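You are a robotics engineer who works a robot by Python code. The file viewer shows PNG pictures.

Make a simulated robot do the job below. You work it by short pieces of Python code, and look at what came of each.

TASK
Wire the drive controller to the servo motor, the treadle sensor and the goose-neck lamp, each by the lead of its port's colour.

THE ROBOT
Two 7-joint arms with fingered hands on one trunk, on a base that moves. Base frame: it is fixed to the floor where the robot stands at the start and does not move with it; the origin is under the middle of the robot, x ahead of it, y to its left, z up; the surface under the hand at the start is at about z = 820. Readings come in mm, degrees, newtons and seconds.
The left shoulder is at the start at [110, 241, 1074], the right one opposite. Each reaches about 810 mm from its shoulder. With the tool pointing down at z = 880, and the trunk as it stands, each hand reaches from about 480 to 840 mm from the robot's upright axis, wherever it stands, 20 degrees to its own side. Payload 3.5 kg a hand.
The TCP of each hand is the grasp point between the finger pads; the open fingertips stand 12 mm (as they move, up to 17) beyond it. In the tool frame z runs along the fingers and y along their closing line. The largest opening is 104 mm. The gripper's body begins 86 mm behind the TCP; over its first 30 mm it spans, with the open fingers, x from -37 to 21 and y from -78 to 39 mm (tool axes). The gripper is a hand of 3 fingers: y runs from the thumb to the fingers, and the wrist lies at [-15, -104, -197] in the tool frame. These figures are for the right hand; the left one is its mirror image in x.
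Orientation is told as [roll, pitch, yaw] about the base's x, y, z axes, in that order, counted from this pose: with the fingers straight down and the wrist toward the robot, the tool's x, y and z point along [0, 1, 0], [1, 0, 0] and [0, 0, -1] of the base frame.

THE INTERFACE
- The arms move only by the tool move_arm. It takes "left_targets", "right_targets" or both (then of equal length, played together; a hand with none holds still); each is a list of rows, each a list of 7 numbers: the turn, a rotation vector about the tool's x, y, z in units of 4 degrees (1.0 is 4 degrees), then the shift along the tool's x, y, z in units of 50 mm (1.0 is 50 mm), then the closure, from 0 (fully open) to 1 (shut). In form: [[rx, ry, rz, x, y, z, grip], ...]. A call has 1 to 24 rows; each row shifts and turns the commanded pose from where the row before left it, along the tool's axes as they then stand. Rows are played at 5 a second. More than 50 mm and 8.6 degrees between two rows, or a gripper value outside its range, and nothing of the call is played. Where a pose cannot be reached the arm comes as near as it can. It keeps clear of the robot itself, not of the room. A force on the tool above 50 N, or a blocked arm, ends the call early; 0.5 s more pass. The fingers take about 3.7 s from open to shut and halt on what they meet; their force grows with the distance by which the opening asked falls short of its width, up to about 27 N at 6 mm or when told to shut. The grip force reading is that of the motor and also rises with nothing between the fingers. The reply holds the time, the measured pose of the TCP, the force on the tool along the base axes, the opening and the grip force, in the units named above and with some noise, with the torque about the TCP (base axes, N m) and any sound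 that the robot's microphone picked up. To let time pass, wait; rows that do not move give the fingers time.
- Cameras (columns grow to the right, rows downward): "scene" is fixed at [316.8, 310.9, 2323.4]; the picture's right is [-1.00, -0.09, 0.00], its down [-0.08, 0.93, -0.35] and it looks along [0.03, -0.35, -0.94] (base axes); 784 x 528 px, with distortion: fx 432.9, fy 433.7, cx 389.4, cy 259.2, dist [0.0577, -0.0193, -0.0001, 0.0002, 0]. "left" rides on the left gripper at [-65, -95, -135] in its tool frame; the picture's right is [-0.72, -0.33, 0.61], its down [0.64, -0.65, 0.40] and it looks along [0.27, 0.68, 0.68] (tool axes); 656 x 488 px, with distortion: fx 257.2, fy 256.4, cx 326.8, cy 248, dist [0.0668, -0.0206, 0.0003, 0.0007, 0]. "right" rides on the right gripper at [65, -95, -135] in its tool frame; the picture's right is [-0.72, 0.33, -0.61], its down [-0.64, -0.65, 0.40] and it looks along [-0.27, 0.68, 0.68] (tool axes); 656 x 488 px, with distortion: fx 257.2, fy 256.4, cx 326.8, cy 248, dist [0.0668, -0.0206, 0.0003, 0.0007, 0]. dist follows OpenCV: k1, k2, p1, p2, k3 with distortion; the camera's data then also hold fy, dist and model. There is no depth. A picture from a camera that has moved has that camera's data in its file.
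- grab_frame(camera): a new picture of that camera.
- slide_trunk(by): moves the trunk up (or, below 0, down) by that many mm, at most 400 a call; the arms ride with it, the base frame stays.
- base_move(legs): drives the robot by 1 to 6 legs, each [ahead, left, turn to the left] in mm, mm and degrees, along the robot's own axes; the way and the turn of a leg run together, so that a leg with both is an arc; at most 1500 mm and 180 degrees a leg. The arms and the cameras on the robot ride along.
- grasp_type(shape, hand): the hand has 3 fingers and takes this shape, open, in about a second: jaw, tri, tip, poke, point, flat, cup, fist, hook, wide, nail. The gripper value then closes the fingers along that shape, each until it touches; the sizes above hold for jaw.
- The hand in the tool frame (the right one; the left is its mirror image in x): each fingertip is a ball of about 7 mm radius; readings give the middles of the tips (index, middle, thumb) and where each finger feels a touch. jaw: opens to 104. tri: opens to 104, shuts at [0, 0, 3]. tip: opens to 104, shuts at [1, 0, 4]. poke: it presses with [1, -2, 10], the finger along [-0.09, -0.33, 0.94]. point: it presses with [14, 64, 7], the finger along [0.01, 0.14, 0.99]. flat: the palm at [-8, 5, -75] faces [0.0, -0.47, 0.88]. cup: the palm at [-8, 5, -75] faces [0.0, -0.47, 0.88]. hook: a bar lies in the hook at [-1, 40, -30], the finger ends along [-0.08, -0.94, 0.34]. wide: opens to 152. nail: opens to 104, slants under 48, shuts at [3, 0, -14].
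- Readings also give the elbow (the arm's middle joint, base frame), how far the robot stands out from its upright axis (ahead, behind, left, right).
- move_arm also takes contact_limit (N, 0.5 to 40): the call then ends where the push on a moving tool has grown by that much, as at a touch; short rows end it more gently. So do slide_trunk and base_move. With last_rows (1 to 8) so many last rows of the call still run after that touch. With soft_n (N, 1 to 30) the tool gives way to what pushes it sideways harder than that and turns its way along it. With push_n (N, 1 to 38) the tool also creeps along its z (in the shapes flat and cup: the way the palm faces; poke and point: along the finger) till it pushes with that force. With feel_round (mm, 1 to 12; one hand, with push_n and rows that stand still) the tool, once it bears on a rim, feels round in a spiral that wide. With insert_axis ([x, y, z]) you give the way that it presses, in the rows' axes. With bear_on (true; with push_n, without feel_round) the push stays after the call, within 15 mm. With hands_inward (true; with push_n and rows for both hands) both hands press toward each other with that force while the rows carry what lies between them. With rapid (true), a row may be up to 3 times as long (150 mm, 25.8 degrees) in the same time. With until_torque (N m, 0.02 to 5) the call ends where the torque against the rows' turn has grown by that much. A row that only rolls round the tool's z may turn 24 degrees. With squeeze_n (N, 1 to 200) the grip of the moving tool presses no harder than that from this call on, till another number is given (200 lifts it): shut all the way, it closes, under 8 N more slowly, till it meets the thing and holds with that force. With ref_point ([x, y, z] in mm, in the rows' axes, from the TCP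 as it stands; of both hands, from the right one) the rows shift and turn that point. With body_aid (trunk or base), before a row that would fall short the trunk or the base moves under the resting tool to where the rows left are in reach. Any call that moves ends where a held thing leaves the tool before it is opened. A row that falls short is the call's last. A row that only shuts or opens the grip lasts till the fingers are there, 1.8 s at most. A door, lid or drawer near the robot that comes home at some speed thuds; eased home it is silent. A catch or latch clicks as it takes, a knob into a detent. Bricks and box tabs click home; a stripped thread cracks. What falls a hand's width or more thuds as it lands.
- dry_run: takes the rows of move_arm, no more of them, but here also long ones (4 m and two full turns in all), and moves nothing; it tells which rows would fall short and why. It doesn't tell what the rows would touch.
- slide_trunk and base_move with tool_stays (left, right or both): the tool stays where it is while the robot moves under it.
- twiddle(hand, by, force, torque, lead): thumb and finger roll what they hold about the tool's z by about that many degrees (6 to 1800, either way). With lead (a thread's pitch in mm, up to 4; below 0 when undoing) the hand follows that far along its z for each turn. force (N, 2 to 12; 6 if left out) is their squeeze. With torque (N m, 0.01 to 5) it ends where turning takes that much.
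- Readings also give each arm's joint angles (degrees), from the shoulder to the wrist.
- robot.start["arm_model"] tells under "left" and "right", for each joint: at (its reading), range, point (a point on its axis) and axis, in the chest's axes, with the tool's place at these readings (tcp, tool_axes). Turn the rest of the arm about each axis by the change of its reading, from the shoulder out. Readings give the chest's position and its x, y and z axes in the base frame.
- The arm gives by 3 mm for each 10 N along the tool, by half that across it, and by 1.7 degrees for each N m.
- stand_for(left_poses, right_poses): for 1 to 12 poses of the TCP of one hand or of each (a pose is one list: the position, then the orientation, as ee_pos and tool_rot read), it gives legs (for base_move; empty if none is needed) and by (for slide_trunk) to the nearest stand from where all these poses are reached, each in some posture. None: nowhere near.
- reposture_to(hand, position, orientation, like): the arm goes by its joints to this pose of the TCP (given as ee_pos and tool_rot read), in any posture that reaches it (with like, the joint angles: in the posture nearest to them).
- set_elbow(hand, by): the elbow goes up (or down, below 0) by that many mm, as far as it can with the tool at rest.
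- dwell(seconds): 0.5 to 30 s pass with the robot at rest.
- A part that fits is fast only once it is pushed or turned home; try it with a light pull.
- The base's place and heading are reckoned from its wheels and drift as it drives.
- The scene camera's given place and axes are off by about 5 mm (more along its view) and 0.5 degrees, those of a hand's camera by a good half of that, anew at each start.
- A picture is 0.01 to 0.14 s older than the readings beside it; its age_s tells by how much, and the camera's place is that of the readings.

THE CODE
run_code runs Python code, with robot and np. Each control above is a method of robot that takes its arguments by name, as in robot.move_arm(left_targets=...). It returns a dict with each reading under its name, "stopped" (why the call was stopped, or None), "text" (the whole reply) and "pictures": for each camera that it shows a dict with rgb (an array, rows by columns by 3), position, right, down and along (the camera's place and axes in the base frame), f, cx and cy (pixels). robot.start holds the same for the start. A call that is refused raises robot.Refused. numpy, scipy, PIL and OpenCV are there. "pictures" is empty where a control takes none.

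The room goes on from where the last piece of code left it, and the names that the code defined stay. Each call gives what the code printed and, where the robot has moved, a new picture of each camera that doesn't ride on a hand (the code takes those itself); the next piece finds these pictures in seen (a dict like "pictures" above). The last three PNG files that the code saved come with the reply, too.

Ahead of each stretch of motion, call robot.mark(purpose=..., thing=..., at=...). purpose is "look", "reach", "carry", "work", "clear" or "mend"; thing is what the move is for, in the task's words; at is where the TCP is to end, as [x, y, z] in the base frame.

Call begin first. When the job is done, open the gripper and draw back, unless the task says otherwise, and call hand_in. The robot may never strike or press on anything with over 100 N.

Request:
begin()

```text
The code runs in /workdir/runs/start0.
time_s: 0.0
left_ee_pos: [395.5, 233.2, 1134.5]
left_tool_rot: [0.0, 0.1, 0.0]
left_ft_force: [0.2, 0.0, -0.4]
left_ft_torque: [-0.01, -0.01, -0.03]
left_opening: 103.7
left_finger_force: 0.1
left_shape: jaw
left_fingertips: [[-5.9, 57.6, 2.6], [11.3, 59.0, 3.7], [0.2, -59.0, 1.7]]
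left_joint angles: [128.6, 55.1, -53.5, 126.0, 99.6, -115.2, 70.6]
left_elbow: [275.4, 473.4, 1167.0]
right_ee_pos: [499.2, -187.9, 1110.9]
right_tool_rot: [0.0, -0.1, 0.0]
right_ft_force: [0.2, 0.2, -1.2]
right_ft_torque: [0.01, 0.0, -0.02]
right_opening: 103.6
right_finger_force: 0.0
right_shape: jaw
right_fingertips: [[6.0, 58.2, 3.0], [-11.5, 58.7, 4.4], [0.1, -59.0, 2.1]]
right_joint angles: [114.1, 39.8, -52.0, 112.3, 76.7, -115.2, 62.4]
right_elbow: [350.1, -415.1, 1133.3]
trunk travel left (down, up): [-173.0, 581.0]
robot x, y, heading: [2.5, -2.9, -0.2]
stands out: [576.0, 240.0, 547.0, 490.0]
chest position: [89.8, -0.5, 1078.0]
chest axes: [[0.968, 0.0, -0.251], [0.0, 1.0, 0.0], [0.251, 0.0, 0.968]]
at 0 s; pictures: scene
```

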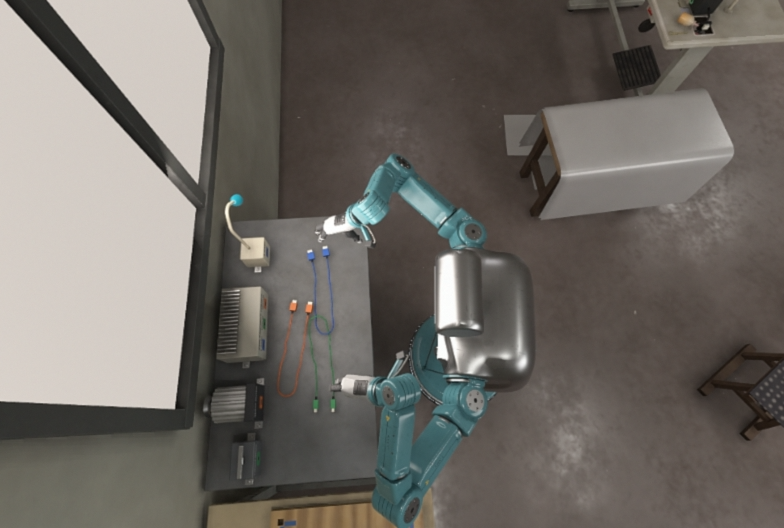

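```python
import cv2, os
from PIL import Image
print(robot.start.keys())
print(robot.start['arm_model'])
P={}
for c in ['scene','left','right']:
    r=robot.grab_frame(camera=c)
    p=r['pictures'][c]; P[c]=p
    print(c,{k:v for k,v in p.items() if k!='rgb'})
    print(r['text'])
im=Image.fromarray(P['scene']['rgb']).crop((190,180,400,500)).resize((840,1280),Image.LANCZOS); im.save('scene_z.png')
Image.fromarray(P['left']['rgb']).resize((1312,976),Image.LANCZOS).save('l.png')
Image.fromarray(P['right']['rgb']).resize((1312,976),Image.LANCZOS).save('r.png')
```

```text
dict_keys(['stopped', 'text', 'time_s', 'left_ee_pos', 'left_tool_rot', 'left_ft_force', 'left_ft_torque', 'left_opening', 'left_finger_force', 'left_shape', 'left_fingertips', 'left_joint angles', 'left_elbow', 'right_ee_pos', 'right_tool_rot', 'right_ft_force', 'right_ft_torque', 'right_opening', 'right_finger_force', 'right_shape', 'right_fingertips', 'right_joint angles', 'right_elbow', 'trunk travel left (down, up)', 'robot x, y, heading', 'stands out', 'chest position', 'chest axes', 'pictures', 'arm_model'])
{'left': {'at': [128.62, 55.14, -53.47, 126.0, 99.6, -115.17, 70.63], 'range': [[-66.0, 170.0], [-23.0, 147.0], [-147.0, 147.0], [2.0, 144.0], [-164.0, 164.0], [-115.0, 115.0], [-172.0, 172.0]], 'point': [[20.0, 173.5, 0.0], [20.0, 240.5, 0.0], [60.4, 314.8, 32.3], [158.8, 474.8, 132.8], [158.6, 410.0, 200.4], [130.9, 248.4, 294.9], [174.0, 248.4, 260.7]], 'axis': [[0.0, -1.0, 0.0], [-0.6241, 0.0, 0.7813], [-0.4466, -0.8205, -0.3568], [0.8831, -0.3402, -0.323], [0.1463, 0.8539, -0.4995], [-0.5868, -0.3316, -0.7387], [-0.783, -0.0001, 0.622]], 'slides': [False, False, False, False, False, False, False], 'tcp': [281.5, 233.3, 130.2], 'tool_axes': [[0.0, 1.0, 0.0], [0.968, 0.0, 0.251], [0.251, 0.0001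, -0.968]]}, 'right': {'at': [114.07, 39.84, -51.95, 112.33, 76.72, -115.17, 62.44], 'range': [[-66.0, 170.0], [-23.0, 147.0], [-147.0, 147.0], [2.0, 144.0], [-164.0, 164.0], [-115.0, 115.0], [-172.0, 172.0]], 'point': [[20.0, -173.5, 0.0], [20.0, -240.5, 0.0], [83.4, -298.5, 28.3], [237.5, -416.4, 116.5], [251.9, -355.3, 186.0], [238.1, -203.3, 298.0], [281.1, -203.3, 263.8]], 'axis': [[0.0, -1.0, 0.0], [0.4079, 0.0, -0.913], [0.7011, -0.6406, 0.3132], [-0.6817, -0.4732, 0.558], [-0.0729, 0.8028, 0.5918], [0.5519, -0.4618, 0.6944], [0.7829, 0.0001, -0.6222]], 'slides': [False, False, False, False, False, False, False], 'tcp': [388.6, -188.2, 133.3], 'tool_axes': [[-0.0006, 1.0, -0.0007], [0.968, 0.0008, 0.2508], [0.2508, -0.0005, -0.968]]}}
scene {'position': array([ 316.8,  310.9, 2323.4]), 'right': array([-0.9961, -0.0881,  0.    ]), 'down': array([-0.0824,  0.9324, -0.352 ]), 'along': array([ 0.031 , -0.3506, -0.936 ]), 'f': 432.9, 'cx': 389.4, 'cy': 259.2, 'fy': 433.7, 'dist': array([ 0.0577, -0.0193, -0.0001,  0.0002,  0.    ]), 'model': 'radial', 'age_s': 0.103}
taken
left {'position': array([ 301. ,  167. , 1268.2]), 'right': array([-0.3268, -0.7192, -0.6132]), 'down': array([-0.6518,  0.6414, -0.4049]), 'along': array([ 0.6845,  0.2673, -0.6783]), 'f': 257.2, 'cx': 326.8, 'cy': 248.0, 'fy': 256.4, 'dist': array([ 0.0668, -0.0206,  0.0003,  0.0007,  0.    ]), 'model': 'radial', 'age_s': 0.107}
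taken
right {'position': array([ 405.6, -124.1, 1246.8]), 'right': array([ 0.3272, -0.7187,  0.6136]), 'down': array([-0.6525, -0.6414, -0.4034]), 'along': array([ 0.6835, -0.2683, -0.6788]), 'f': 257.2, 'cx': 326.8, 'cy': 248.0, 'fy': 256.4, 'dist': array([ 0.0668, -0.0206,  0.0003,  0.0007,  0.    ]), 'model': 'radial', 'age_s': 0.116}
taken
at 0 s; pictures: scene_z.png, l.png, r.png
```

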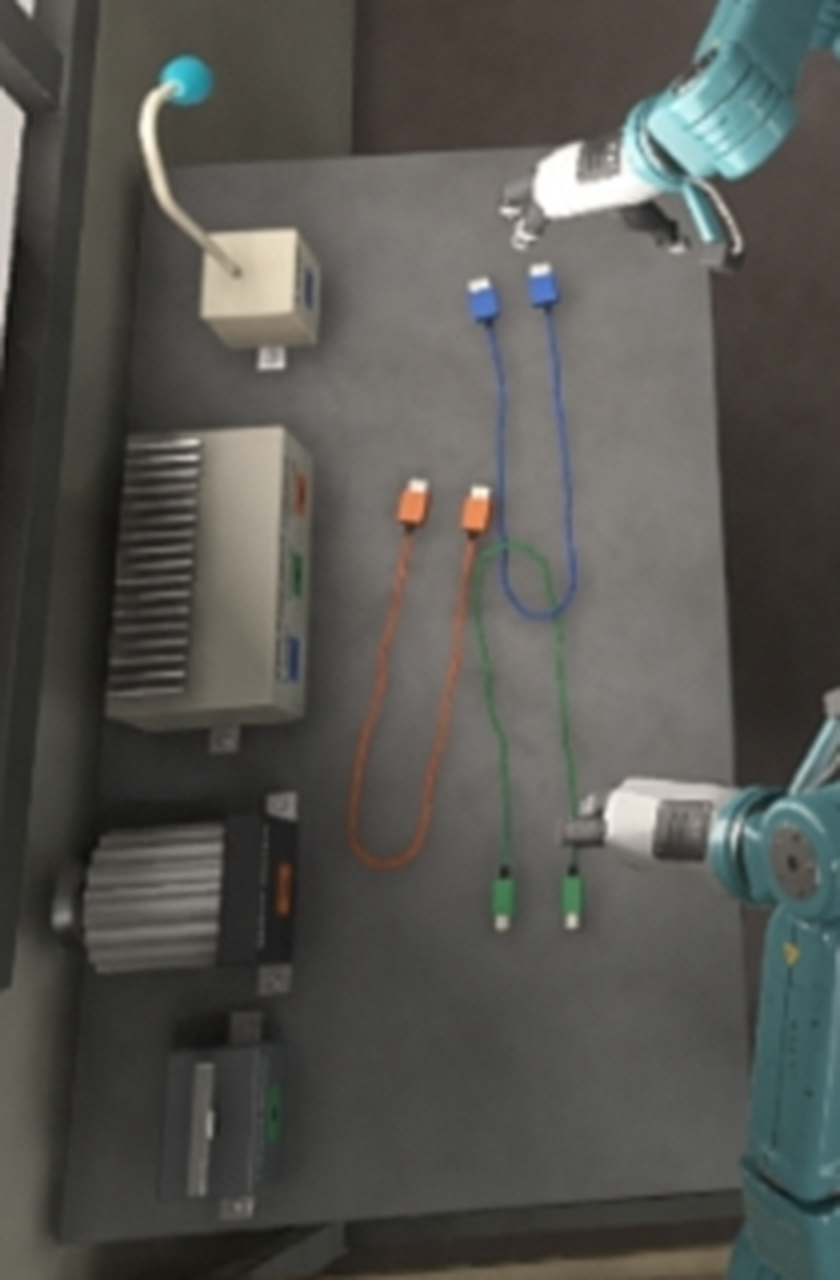

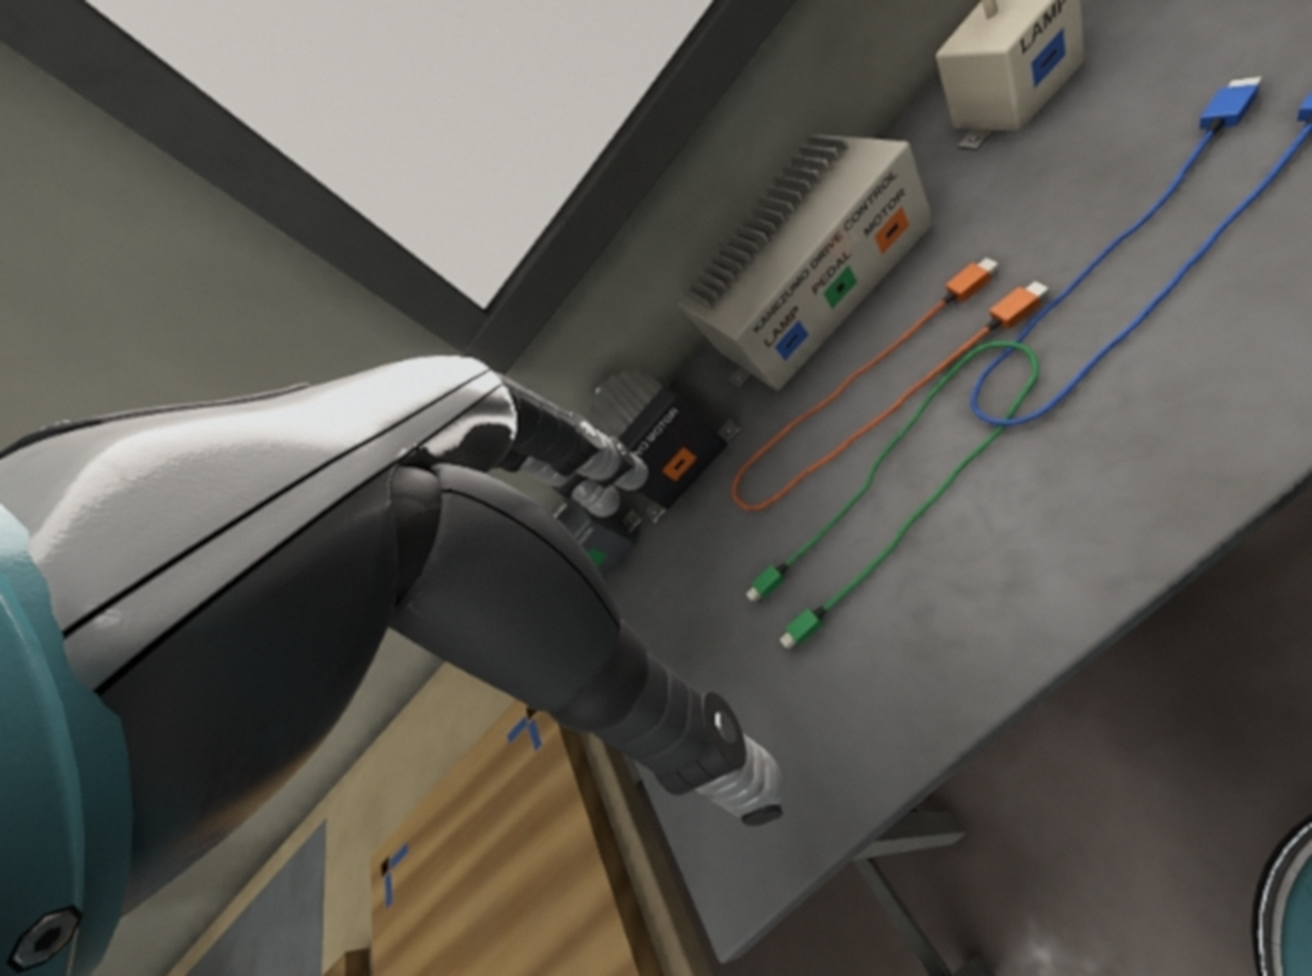

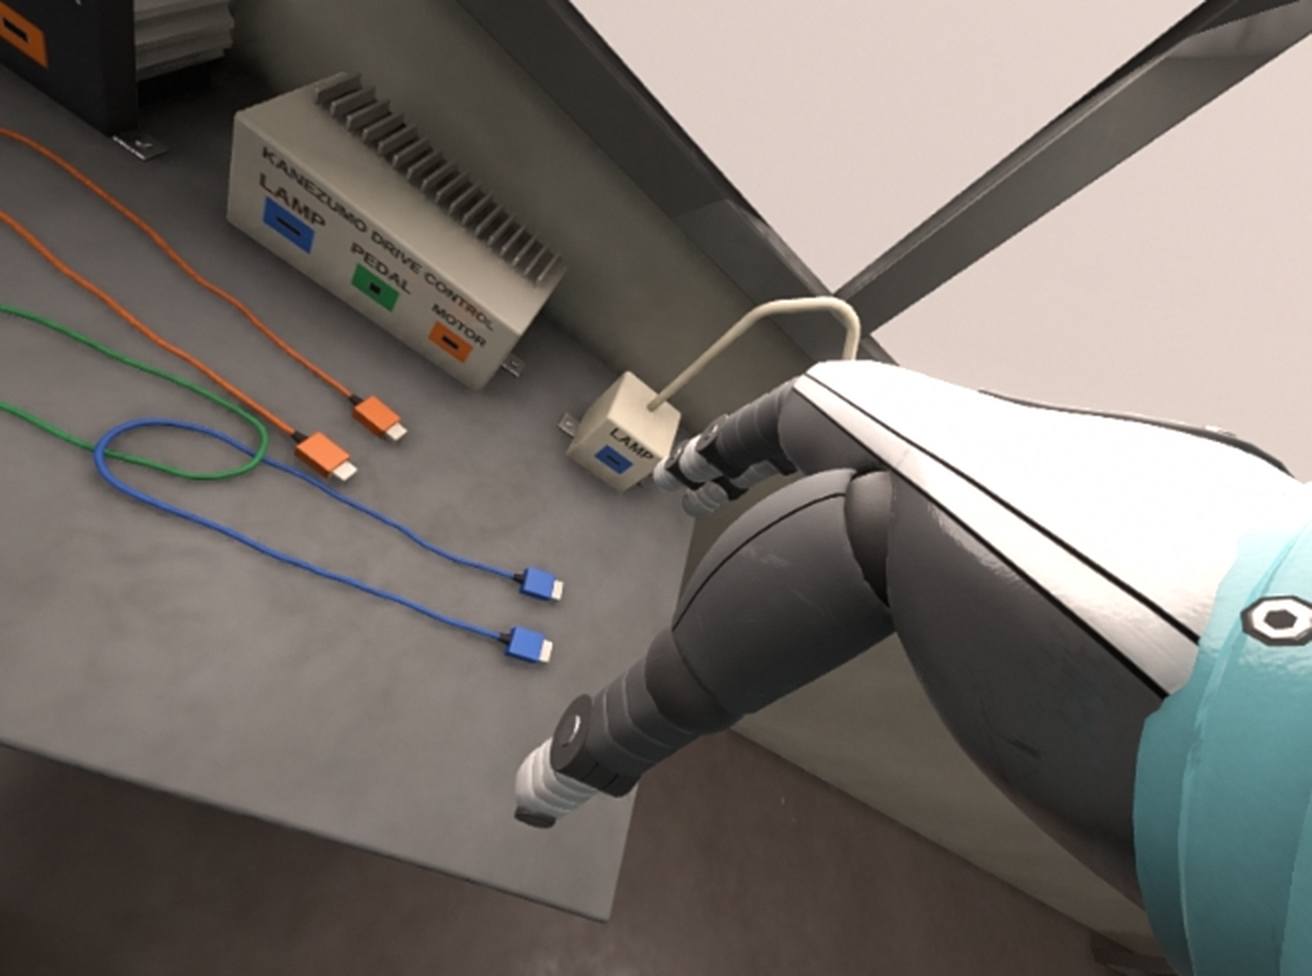

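```python
from scipy.spatial.transform import Rotation as Rot
def Kof(p): return np.array([[p['f'],0,p['cx']],[0,p['fy'],p['cy']],[0,0,1.]])
def Rof(p): return np.array([p['right'],p['down'],p['along']])
def ray(p,uv):
    n=cv2.undistortPointsIter(np.array([[uv]],float),Kof(p),np.array(p['dist'],float),None,None,(3,50,1e-9))[0,0]
    d=Rof(p).T@np.array([n[0],n[1],1.]); return d/np.linalg.norm(d)
def onplane(p,uv,val,ax=2):
    d=ray(p,uv); o=np.array(p['position']); return o+d*(val-o[ax])/d[ax]
def proj(p,X):
    X=np.atleast_2d(np.array(X,float)); c=(X-p['position'])@Rof(p).T
    x=c[:,0]/c[:,2]; y=c[:,1]/c[:,2]; k1,k2,p1,p2,k3=p['dist']; r2=x*x+y*y
    g=1+k1*r2+k2*r2*r2+k3*r2**3
    xd=x*g+2*p1*x*y+p2*(r2+2*x*x); yd=y*g+p1*(r2+2*y*y)+2*p2*x*y
    uv=np.stack([p['f']*xd+p['cx'],p['fy']*yd+p['cy']],1)
    uv[(c[:,2]<=0)|(r2>3.5)]=-1000
    return uv
def tri(obs):
    A=np.zeros((3,3));b=np.zeros(3)
    for p,uv in obs:
        d=ray(p,uv);M=np.eye(3)-np.outer(d,d);A+=M;b+=M@p['position']
    X=np.linalg.solve(A,b)
    return X,[np.round(proj(p,X)[0]-uv,1) for p,uv in obs]
def rect(p,o,u,v,w,h,s):
    # o: top-left corner; u,v unit vectors; w,h mm; s px/mm
    jj,ii=np.meshgrid(np.arange(int(w*s))/s,np.arange(int(h*s))/s)
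    X=np.array(o,float)+jj[...,None]*np.array(u,float)+ii[...,None]*np.array(v,float)
    uv=proj(p,X.reshape(-1,3)).reshape(X.shape[0],X.shape[1],2).astype(np.float32)
    return cv2.remap(np.ascontiguousarray(p['rgb']),uv[...,0],uv[...,1],cv2.INTER_CUBIC)
def top(p,x0,x1,y0,y1,z,s,step=50):
    im=rect(p,[x1,y1,z],[0,-1,0],[-1,0,0],y1-y0,x1-x0,s).copy()
    ov=im.copy()
    for x in np.arange(np.ceil(x0/step)*step,x1,step):
        r=int(round((x1-x)*s)); cv2.line(ov,(0,r),(im.shape[1],r),(255,255,0),1); cv2.putText(im,str(int(x)),(2,r-2),0,0.4,(255,255,0),1); cv2.putText(ov,str(int(x)),(2,r-2),0,0.4,(255,255,0),1)
    for y in np.arange(np.ceil(y0/step)*step,y1,step):
        c=int(round((y1-y)*s)); cv2.line(ov,(c,0),(c,im.shape[0]),(255,255,0),1); cv2.putText(im,str(int(y)),(c+2,12),0,0.4,(255,255,0),1); cv2.putText(ov,str(int(y)),(c+2,12),0,0.4,(255,255,0),1)
    return cv2.addWeighted(im,0.75,ov,0.25,0)
def avg(c,n=6):
    ps=[robot.grab_frame(camera=c)['pictures'][c] for _ in range(n)]
    p=dict(ps[-1]); p['rgb']=np.clip(np.mean([q['rgb'].astype(float) for q in ps],0)+.5,0,255).astype(np.uint8)
    for k in ['position','right','down','along']: p[k]=np.mean([q[k] for q in ps],0)
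    return p
def save(a,n): Image.fromarray(a).save(n)
def crop(p,u0,v0,u1,v1,s):
    return cv2.resize(p['rgb'][v0:v1,u0:u1],None,fx=s,fy=s,interpolation=cv2.INTER_CUBIC)
for c in ['scene','left','right']: P[c]=avg(c)
P0=dict(P)
for c in P: save(top(P[c],380,1000,-450,600,820,1.3),c+'_top.png')
```

```text
at 0 s; pictures: scene_top.png, left_top.png, right_top.png
```

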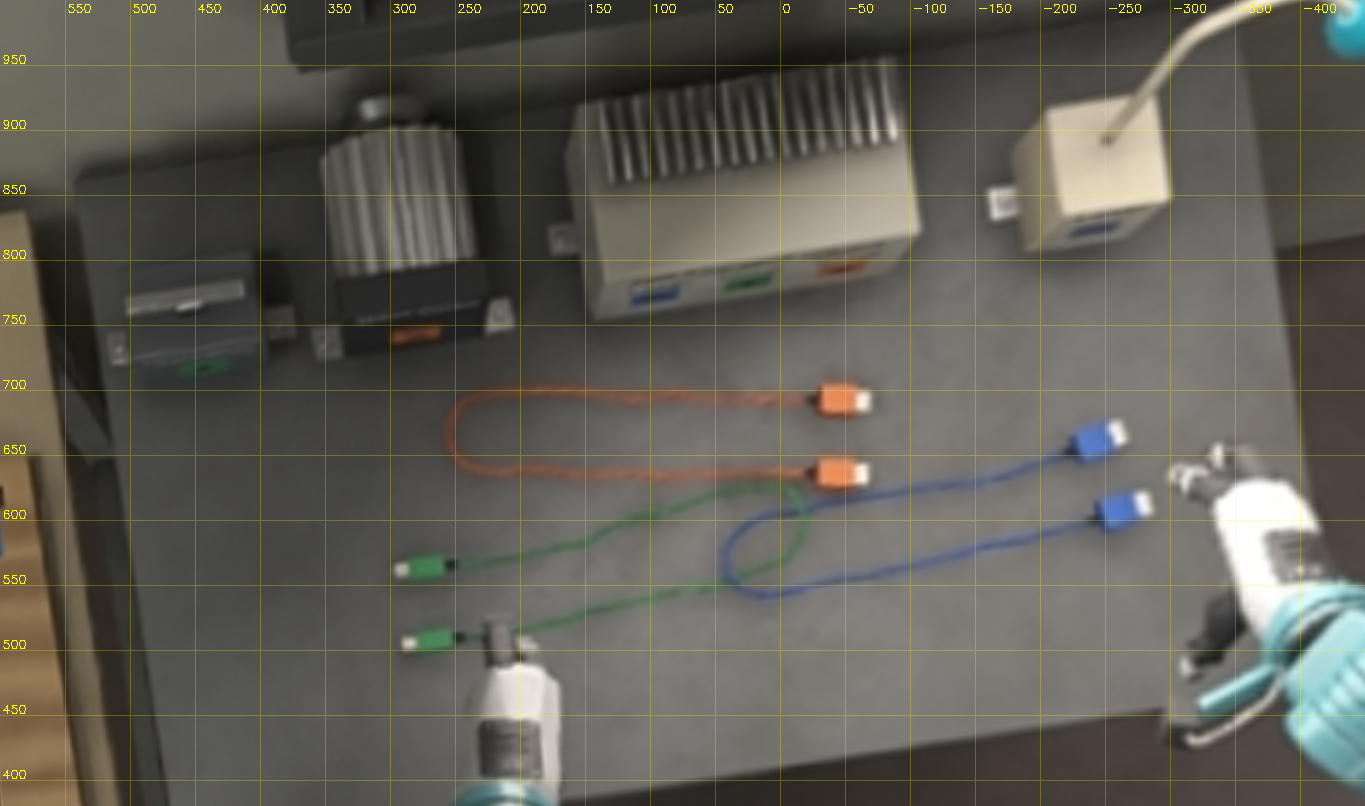

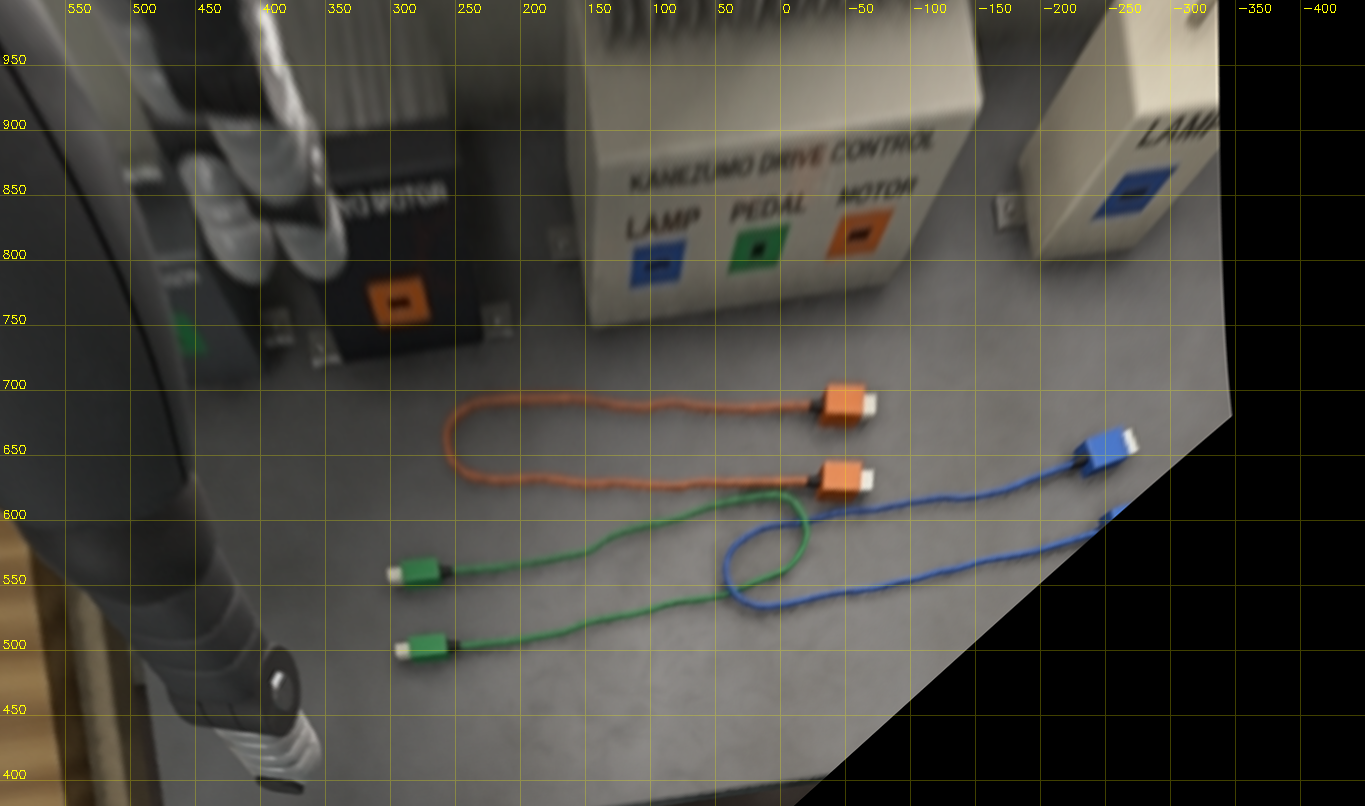

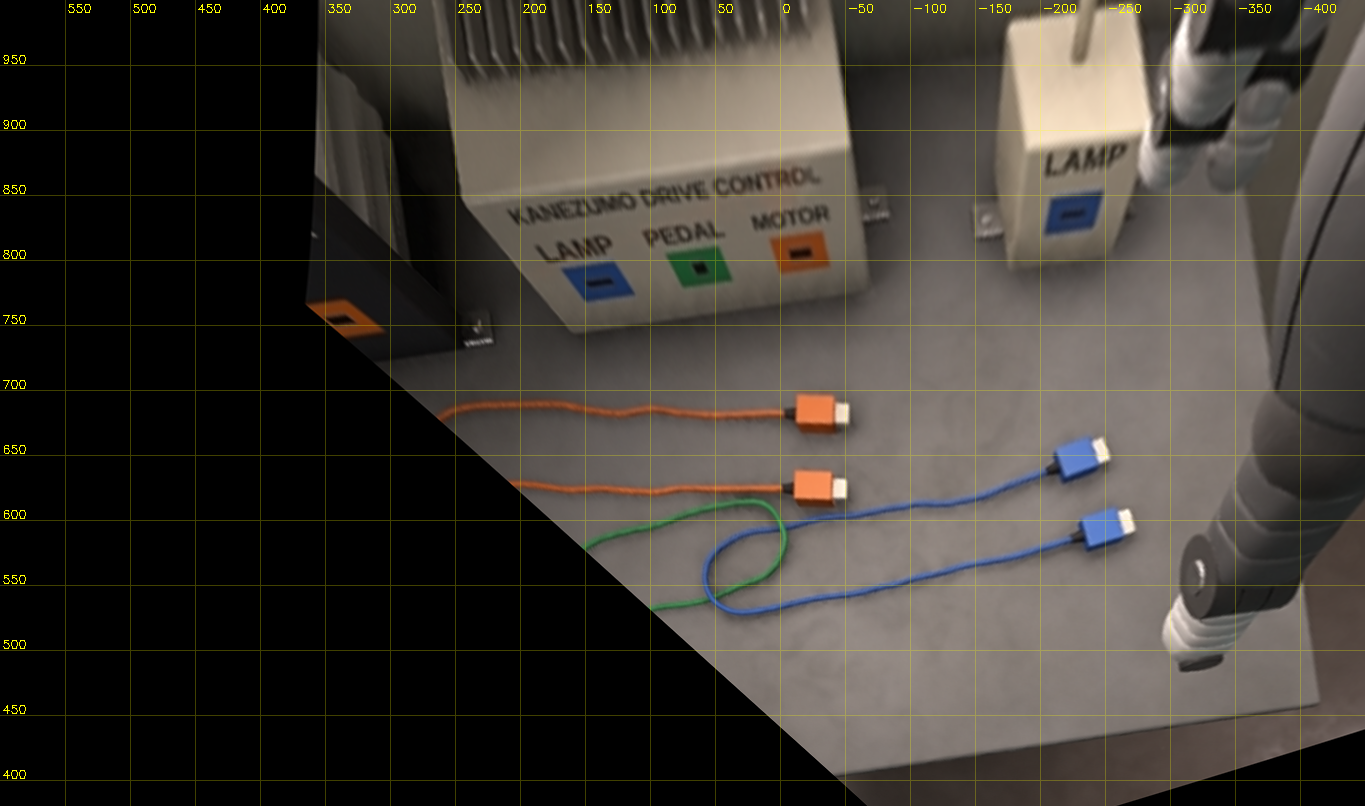

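```python
save(crop(P['right'],20,170,220,270,6),'a.png')
save(crop(P['left'],440,110,560,230,8),'b.png')
save(crop(P['right'],230,265,310,345,10),'c.png')
```

```text
at 0 s; pictures: a.png, b.png, c.png
```

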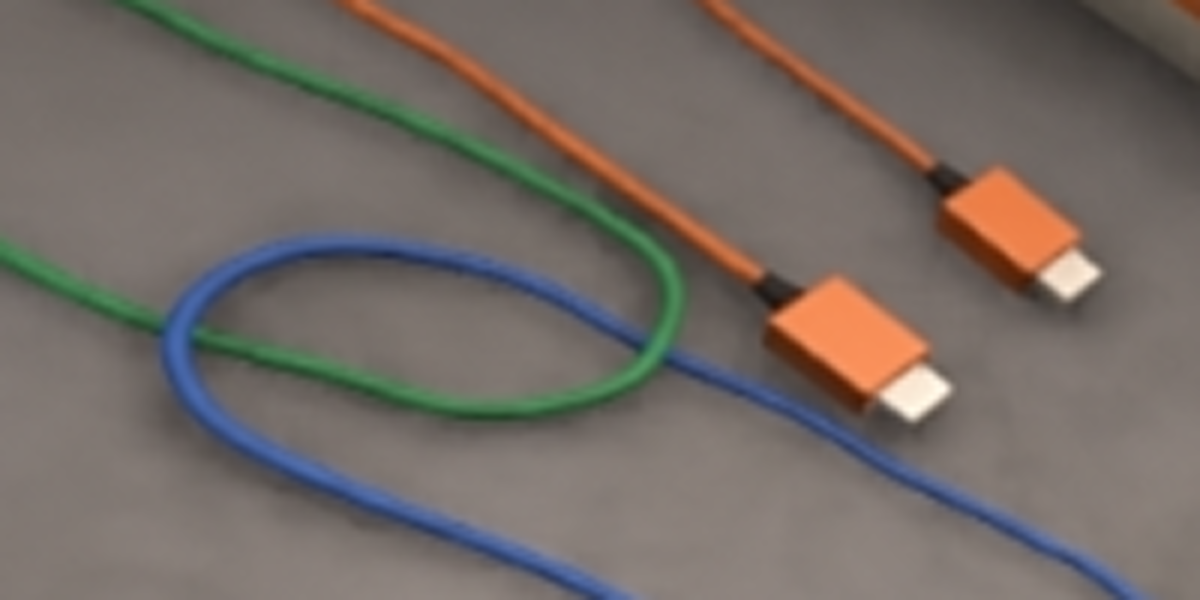

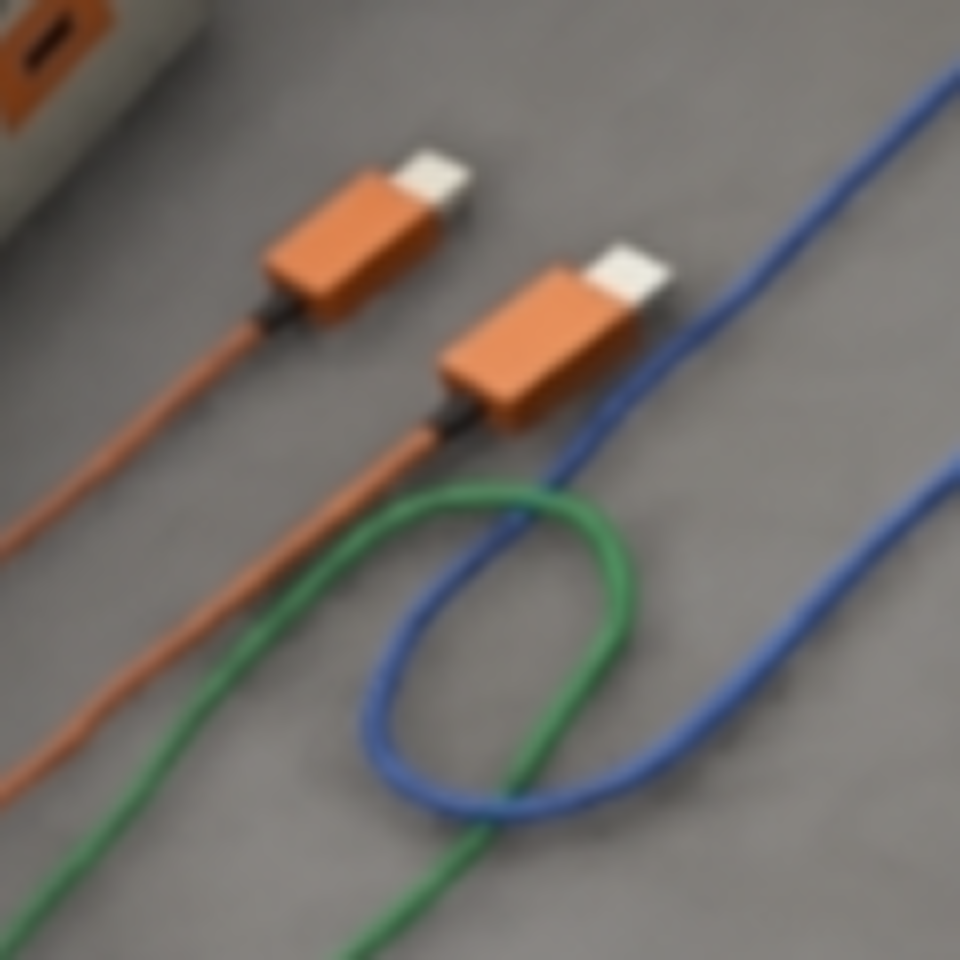

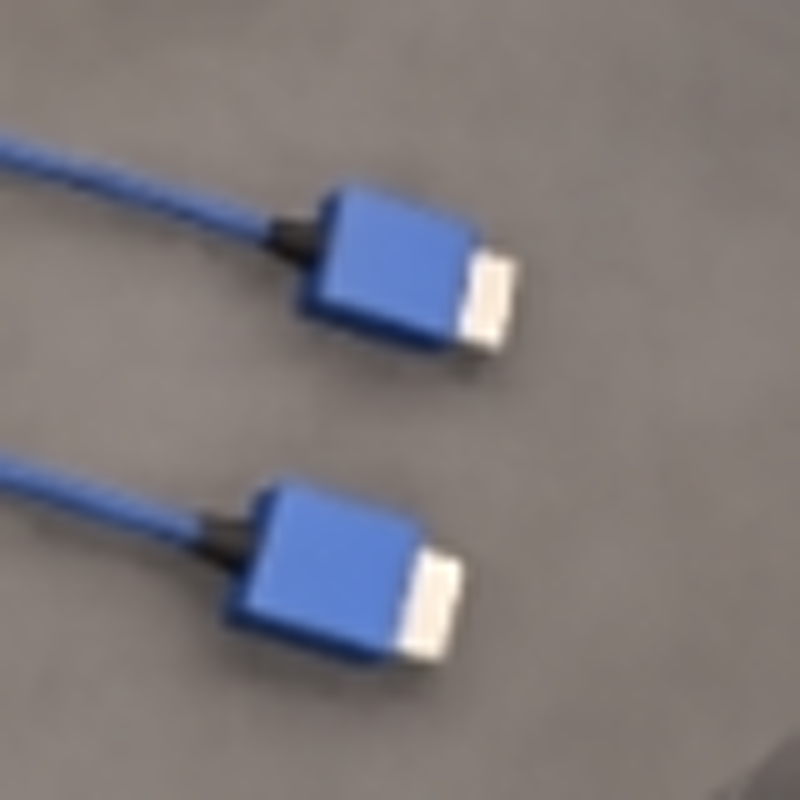

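```python
def gcrop(p,u0,v0,u1,v1,s,step=10,gain=1.0,pts=None):
    im=crop(p,u0,v0,u1,v1,s)
    if gain!=1: im=(255*(im/255.)**(1/gain)).astype(np.uint8)
    im=im.copy()
    for u in range(int(np.ceil(u0/step)*step),u1,step):
        c=int(round((u-u0+.5)*s-.5)); cv2.line(im,(c,0),(c,6),(255,255,0),1); cv2.putText(im,str(u),(c-10,18),0,0.35,(255,255,0),1)
    for v in range(int(np.ceil(v0/step)*step),v1,step):
        r=int(round((v-v0+.5)*s-.5)); cv2.line(im,(0,r),(6,r),(255,255,0),1); cv2.putText(im,str(v),(8,r+4),0,0.35,(255,255,0),1)
    if pts is not None:
        for q in pts:
            cv2.drawMarker(im,(int(round((q[0]-u0+.5)*s-.5)),int(round((q[1]-v0+.5)*s-.5))),(255,0,255),cv2.MARKER_CROSS,7,1)
    return im
def uz(u0,v0,s,x,y): return np.array([u0+(x+.5)/s-.5, v0+(y+.5)/s-.5])
save(gcrop(P['right'],100,30,360,260,5,gain=1.3),'a.png')
save(gcrop(P['left'],300,0,560,270,4,gain=1.3),'b.png')
save(gcrop(P['scene'],200,205,385,495,4,gain=1.3),'c.png')
```

```text
at 0 s; pictures: a.png, b.png, c.png
```

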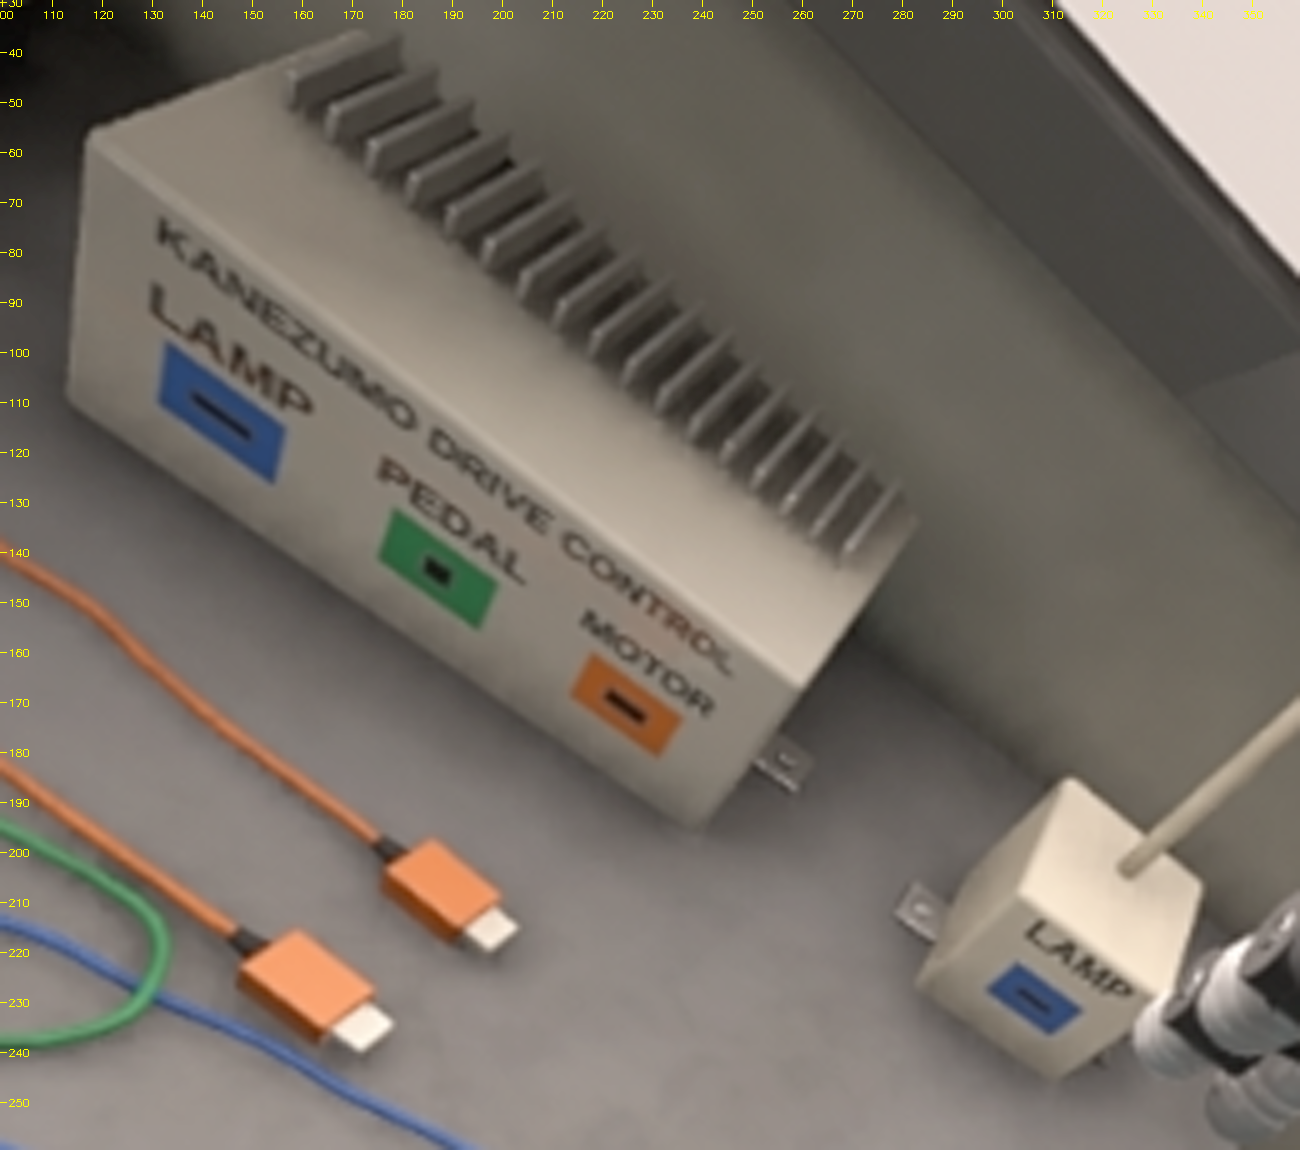

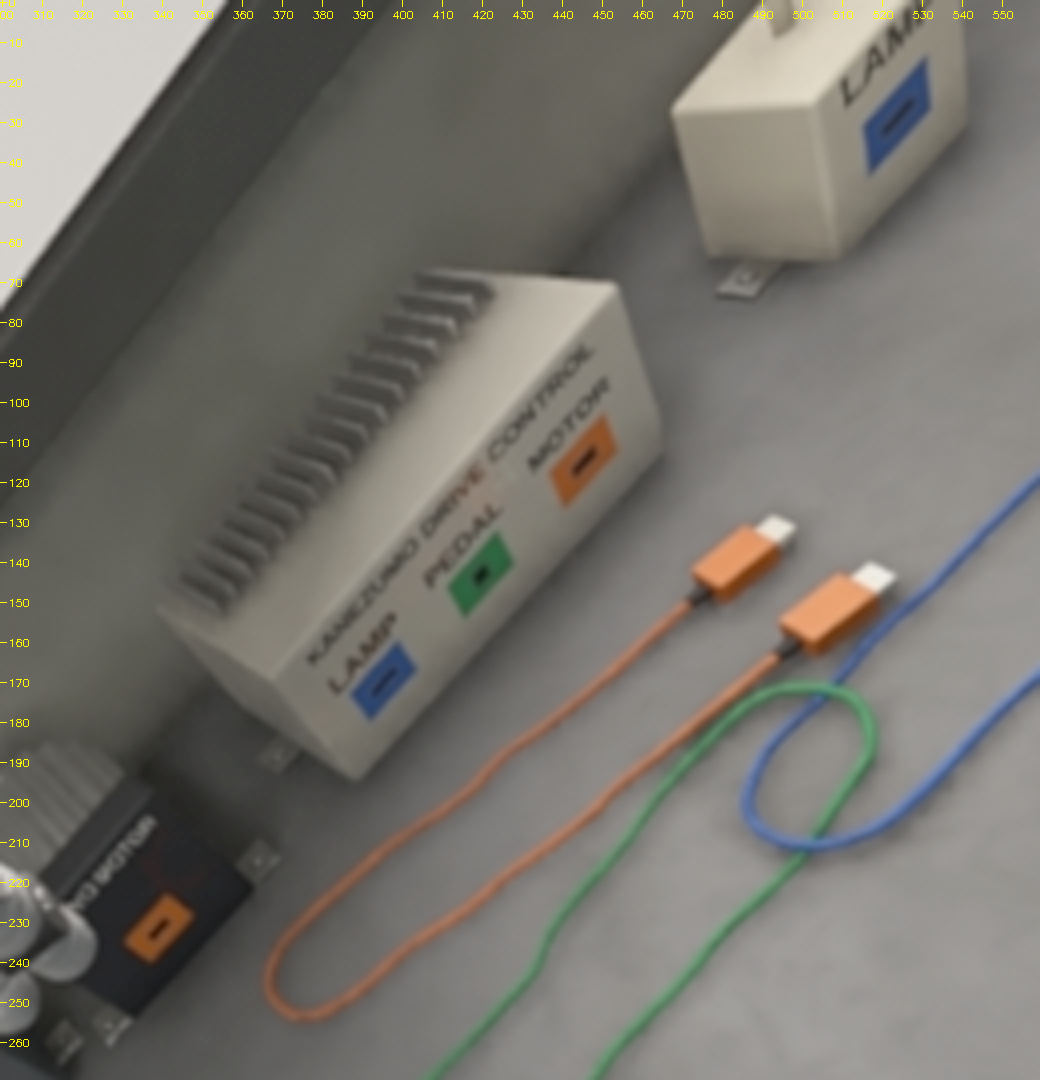

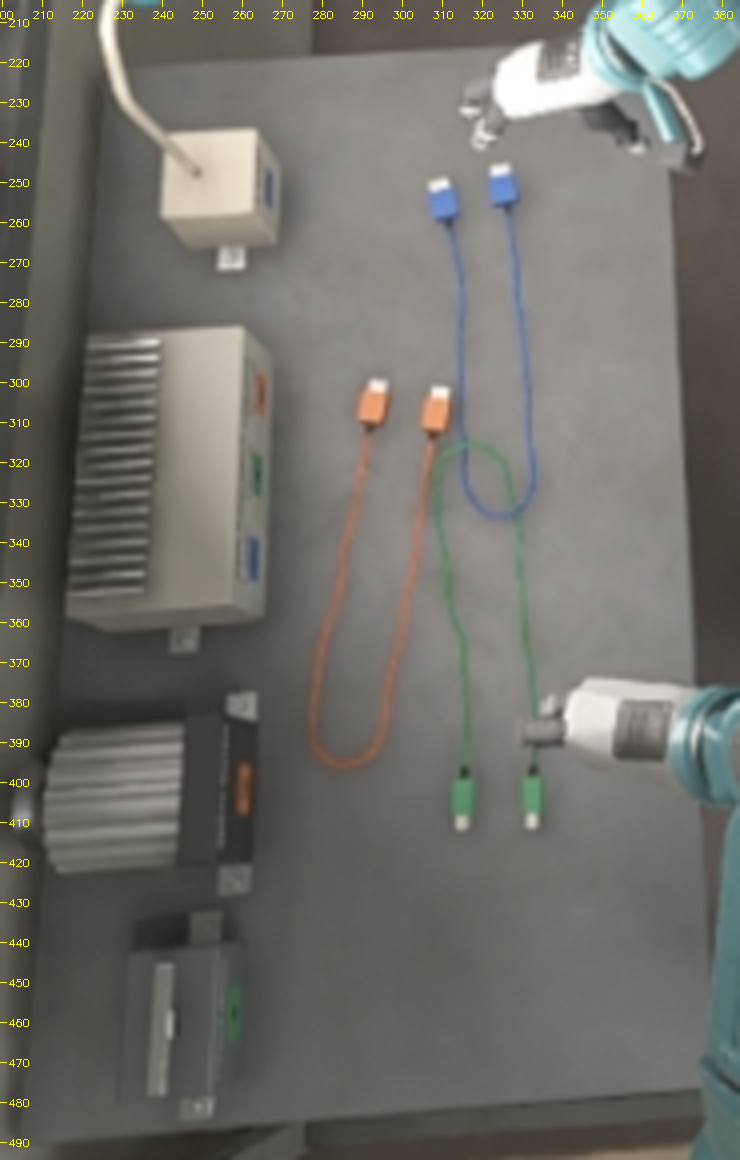

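```python
from scipy.optimize import least_squares
IM={'s0':('scene',P0['scene']),'l0':('left',P0['left']),'r0':('right',P0['right'])}
OBS=[]
def ob(im,name,uv,sg=0.4): OBS.append((im,name,np.array(uv,float),sg))
R_=lambda x,y: uz(100,30,5,x,y); L_=lambda x,y: uz(300,0,4,x,y); S_=lambda x,y: uz(200,205,4,x,y); H_=lambda x,y: uz(0,0,2,x,y)
for n,r,l,s in [('cB',(221,414),(383,682),(251,559)),('cG',(437,570),(481,575),(256,475)),('cO',(626,706),(584,462),(260,394)),
  ('lamp',(1034,999),(897,118),(267,188)),('motor',None,(159,930),(244,789)),
  ('cTL',(88,133),(273,683),(232,606)),('cTR',(798,688),(617,285),(243,327)),('cBL',(66,399),(355,783),(263,619)),('cBR',(697,832),(666,455),(271,357)),
  ('cTRb',(916,520),None,None),('lTL',(1022,896),(815,104),(252,216)),('lTLb',(1070,777),(671,108),(162,217)),('lBL',(917,985),(838,264),(277,244)),('lBR',(1054,1080),(970,124),None),
  ('lneck',(1128,872),(781,32),(197,174)),('ltab',(921,909),(746,279),(231,259)),
  ('o1',(443,883),(733,556),(373,407)),('o2',(308,979),(826,606),(436,413)),
  ('o1t',(492,929),(775,530),(378,386)),('o2t',(362,1028),(871,578),(440,393)),('mtab',None,(258,861),(241,705))]:
    if n=='cTRb': continue
    if r: ob('r0',n,R_(*r))
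    if l: ob('l0',n,L_(*l))
    if s: ob('s0',n,S_(*s))
ob('r0','motor',H_(14,31),0.7); ob('r0','mtab',H_(141,142),0.7)
ob('r0','b1',uz(230,265,10,395,260)); ob('s0','b1',S_(443,203)); ob('l0','b1',H_(1230,102),0.6)
ob('r0','b2',uz(230,265,10,333,566)); ob('s0','b2',S_(502,189))
ob('l0','g1',H_(766,580),.6); ob('s0','g1',S_(463,797)); ob('l0','g2',H_(802,625),.6); ob('s0','g2',S_(532,795))
ob('r0','tcorner',H_(609,920),1)
ZC={'cBL':0,'cBR':0,'lBL':0,'lBR':0,'tcorner':0}
def corrected(p,e):
    q=dict(p); R=Rof(p); U,_,Vt=np.linalg.svd(R); R=U@Vt
    q['position']=np.array(p['position'])+R.T@e[3:6]
    R2=Rot.from_rotvec(np.radians(e[:3])).as_matrix().T@R
    q['right'],q['down'],q['along']=R2
    return q
CE={'scene':np.zeros(6),'left':np.zeros(6),'right':np.zeros(6)}
PT={}
def BA(zt0=820,zts=8,extra=None,verbose=True):
    names=sorted({o[1] for o in OBS}); idx={n:i for i,n in enumerate(names)}
    X0=[]
    for n in names:
        o=[(IM[a][1],uv) for a,b,uv,_ in OBS if b==n]
        X0.append(PT[n] if n in PT else (tri(o)[0] if len(o)>1 else onplane(o[0][0],o[0][1],825)))
    cams=['scene','left','right']; ims=[k for k in IM if any(o[0]==k for o in OBS)]
    x0=np.r_[np.concatenate([CE[c] for c in cams]),zt0,np.zeros(6*len(ims)),np.ravel(X0)]
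    G={k:([idx[o[1]] for o in OBS if o[0]==k],np.array([o[2] for o in OBS if o[0]==k]),np.array([o[3] for o in OBS if o[0]==k])) for k in ims}
    n0=19+6*len(ims)
    def f(x,det=False):
        E={c:x[6*i:6*i+6] for i,c in enumerate(cams)}; zt=x[18]; X=x[n0:].reshape(-1,3); r=[];D={}
        for j,k in enumerate(ims):
            c,p=IM[k]; ii,uv,sg=G[k]; ei=x[19+6*j:25+6*j]
            d=proj(corrected(p,E[c]+ei),X[ii])-uv; D[k]=(d,ei); r.append((d/sg[:,None]).ravel())
            r.append(ei/(np.array([.04,.04,.04,.25,.25,.25]) if c!='scene' else 0.001))
        r.append(E['scene']/np.array([.35,.35,.35,4,4,8]))
        for c in cams[1:]: r.append(E[c]/np.array([.22,.22,.22,2.2,2.2,3.5]))
        r.append([(zt-zt0)/zts])
        r.append([(X[idx[n]][2]-zt-h)/1.0 for n,h in ZC.items() if n in idx])
        r.append((X-np.array(X0)).ravel()/300)
        if extra: r.append(extra({n:X[i] for n,i in idx.items()},zt))
        if det: return D
        return np.concatenate(r)
    s=least_squares(f,x0,loss='soft_l1',f_scale=2,x_scale='jac'); x=s.x
    sd=np.sqrt(np.diag(np.linalg.pinv(s.jac.T@s.jac)))
    for i,c in enumerate(cams): CE[c]=x[6*i:6*i+6]; print(c,np.round(CE[c],2),np.round(sd[6*i:6*i+6],2))
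    print('zt',round(x[18],1),round(sd[18],1),'cost',round(s.cost,1))
    for n,i in idx.items():
        PT[n]=x[n0+3*i:n0+3+3*i]
        if verbose is True or (verbose and n in verbose): print(n,np.round(PT[n],1),np.round(sd[n0+3*i:n0+3+3*i],1))
    D=f(x,True)
    for k in ims:
        EI[k]=D[k][1]
        print(k,'rms',np.round(np.sqrt((D[k][0]**2).mean()),2),[(names[i],np.round(d,1).tolist()) for i,d,sg in zip(G[k][0],D[k][0],G[k][2]) if np.abs(d).max()>2.2*sg], np.round(D[k][1],2))
    return x[18]
EI={}
zt=BA()
```

```text
scene [-0.32  0.42  0.21  1.53 -0.39  2.93] [0.15 0.17 0.19 3.79 3.69 6.88]
left [-0.21 -0.22  0.03 -0.31  1.55  1.44] [0.19 0.19 0.15 1.87 2.02 2.53]
right [-0.14  0.19 -0.1   1.46 -0.1   1.51] [0.2  0.2  0.16 2.03 1.9  2.61]
zt 826.3 4.2 cost 30.7
b1 [ 640.1 -227.3  837.4] [3.5 3.  4.4]
b2 [ 589.9 -246.9  834.5] [4.2 3.7 7.9]
cB [745.3 107.7 864.7] [3.9 2.3 3.9]
cBL [739.7 151.1 826.4] [3.9 2.5 4.1]
cBR [774.2 -73.3 825.4] [4.1 2.5 4.3]
cG [754.4  38.1 865.5] [3.9 2.3 3.9]
cO [764.6 -31.  865.5] [4.  2.3 4. ]
cTL [739.5 151.2 922.2] [3.8 2.4 3.6]
cTR [771.2 -73.6 923.8] [4.  2.3 3.6]
g1 [549.9 277.4 836.7] [3.5 2.8 5.6]
g2 [494.8 271.6 835.8] [3.3 2.8 6.1]
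lBL [ 788.5 -180.1  826.7] [4.3 2.9 4.2]
lBR [ 799.  -256.4  826.8] [4.5 3.4 4.3]
lTL [ 788.6 -181.2  906.8] [4.2 2.8 3.8]
lTLb [ 863.2 -168.7  910.4] [4.7 2.8 3.9]
lamp [ 792.6 -218.5  865.4] [4.4 3.  4.2]
lneck [ 843.4 -211.4  909.4] [4.7 3.  4. ]
ltab [ 825.2 -161.1  828.8] [4.6 2.9 4.5]
motor [718.5 285.3 863.5] [3.9 2.8 4.1]
mtab [742.4 221.2 829.5] [4.  2.6 4.3]
o1 [673.7 -34.4 839.8] [3.5 2.2 4. ]
o1t [673.8 -54.1 835.2] [3.5 2.3 4.1]
o2 [618.4 -32.8 839.6] [3.2 2.2 4. ]
o2t [618.2 -52.  835.2] [3.2 2.2 4. ]
tcorner [ 460.8 -415.3  826.3] [3.1 4.6 4.3]
s0 rms 0.26 [('lTL', [0.1, -1.1])] [-0.  0.  0.  0. -0.  0.]
l0 rms 0.31 [('cBR', [-0.1, -1.7])] [-0.01 -0.01  0.   -0.    0.02  0.01]
r0 rms 0.24 [] [-0.    0.01 -0.    0.02 -0.    0.01]
at 0 s; pictures: none, as the robot has not moved
```

```python
R0=np.array([[0,1,0],[1,0,0],[0,0,-1.]]).T
def rpy2R(a): return Rot.from_euler('xyz',a,degrees=True).as_matrix()@R0
def R2rpy(R): return Rot.from_matrix(R@R0.T).as_euler('xyz',degrees=True)
Z=np.array([0,0,1.])
def hd(psi): return np.array([np.cos(np.radians(psi)),np.sin(np.radians(psi)),0])
def Rg(hand,psi,th=10):
    a=hd(psi);t=np.radians(th); z=-Z*np.cos(t)+a*np.sin(t); x=(a*np.cos(t)+Z*np.sin(t))*(1 if hand=='left' else -1)
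    return np.array([x,np.cross(z,x),z]).T
sc=corrected(P0['scene'],CE['scene'])
PT['tread']=onplane(sc,S_(234,1013),864); print(PT['tread'])
def pose(hand,c,psi,back=0,up=0): return list(np.r_[np.array(c)-hd(psi)*back+Z*up,R2rpy(Rg(hand,psi))])
RP=[pose('right',PT['o1'],-90,5),pose('right',PT['o2'],-90,5),pose('right',PT['b1'],-72,5),pose('right',PT['b2'],-74,5)]+[pose('right',PT[n],8,20,8) for n in ['cO','motor','lamp','cB']]
LP=[pose('left',PT['g1'],94,5),pose('left',PT['g2'],94,5)]+[pose('left',PT[n],8,20,8) for n in ['tread','cG']]
print(robot.stand_for(right_poses=RP)['text'])
print(robot.stand_for(left_poses=LP)['text'])
print(robot.stand_for(left_poses=LP,right_poses=RP)['text'])
for p in RP: print(np.round(p),robot.stand_for(right_poses=[p])['text'])
for p in LP: print(np.round(p),robot.stand_for(left_poses=[p])['text'])
```

```text
[694.86229253 442.84169217 864.        ]
legs: [[150.0, 75.0, 0.0], [0.0, 0.0, 30.0]]
by: 100.0
legs: [[225.0, 75.0, 0.0], [0.0, 0.0, -15.0]]
by: 200.0
legs: None
by: None
[674. -29. 840. -10.   0.   0.] legs: [[75.0, 0.0, 0.0]]
by: 0.0
[618. -28. 840. -10.   0.   0.] legs: []
by: 0.0
[ 639. -223.  837.  -10.    0.   18.] legs: []
by: 0.0
[ 589. -242.  834.  -10.    0.   16.] legs: []
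by: 0.0
[745. -34. 873. -10.   0.  98.] legs: [[75.0, 0.0, 0.0], [0.0, 0.0, 15.0]]
by: -100.0
[699. 282. 871. -10.   0.  98.] legs: [[150.0, 150.0, 0.0], [0.0, 0.0, 15.0]]
by: 0.0
[ 773. -221.  873.  -10.    0.   98.] legs: [[150.0, 0.0, 0.0], [0.0, 0.0, 15.0]]
by: 0.0
[725. 105. 873. -10.   0.  98.] legs: [[150.0, 150.0, 0.0]]
by: 0.0
[550. 272. 837.  10.   0.   4.] legs: []
by: 0.0
[495. 267. 836.  10.   0.   4.] legs: []
by: 0.0
[675. 440. 872.  10.   0. -82.] legs: [[150.0, 75.0, 0.0]]
by: 0.0
[735.  35. 874.  10.   0. -82.] legs: [[150.0, 0.0, 0.0]]
by: 0.0
at 0 s; pictures: scene
```

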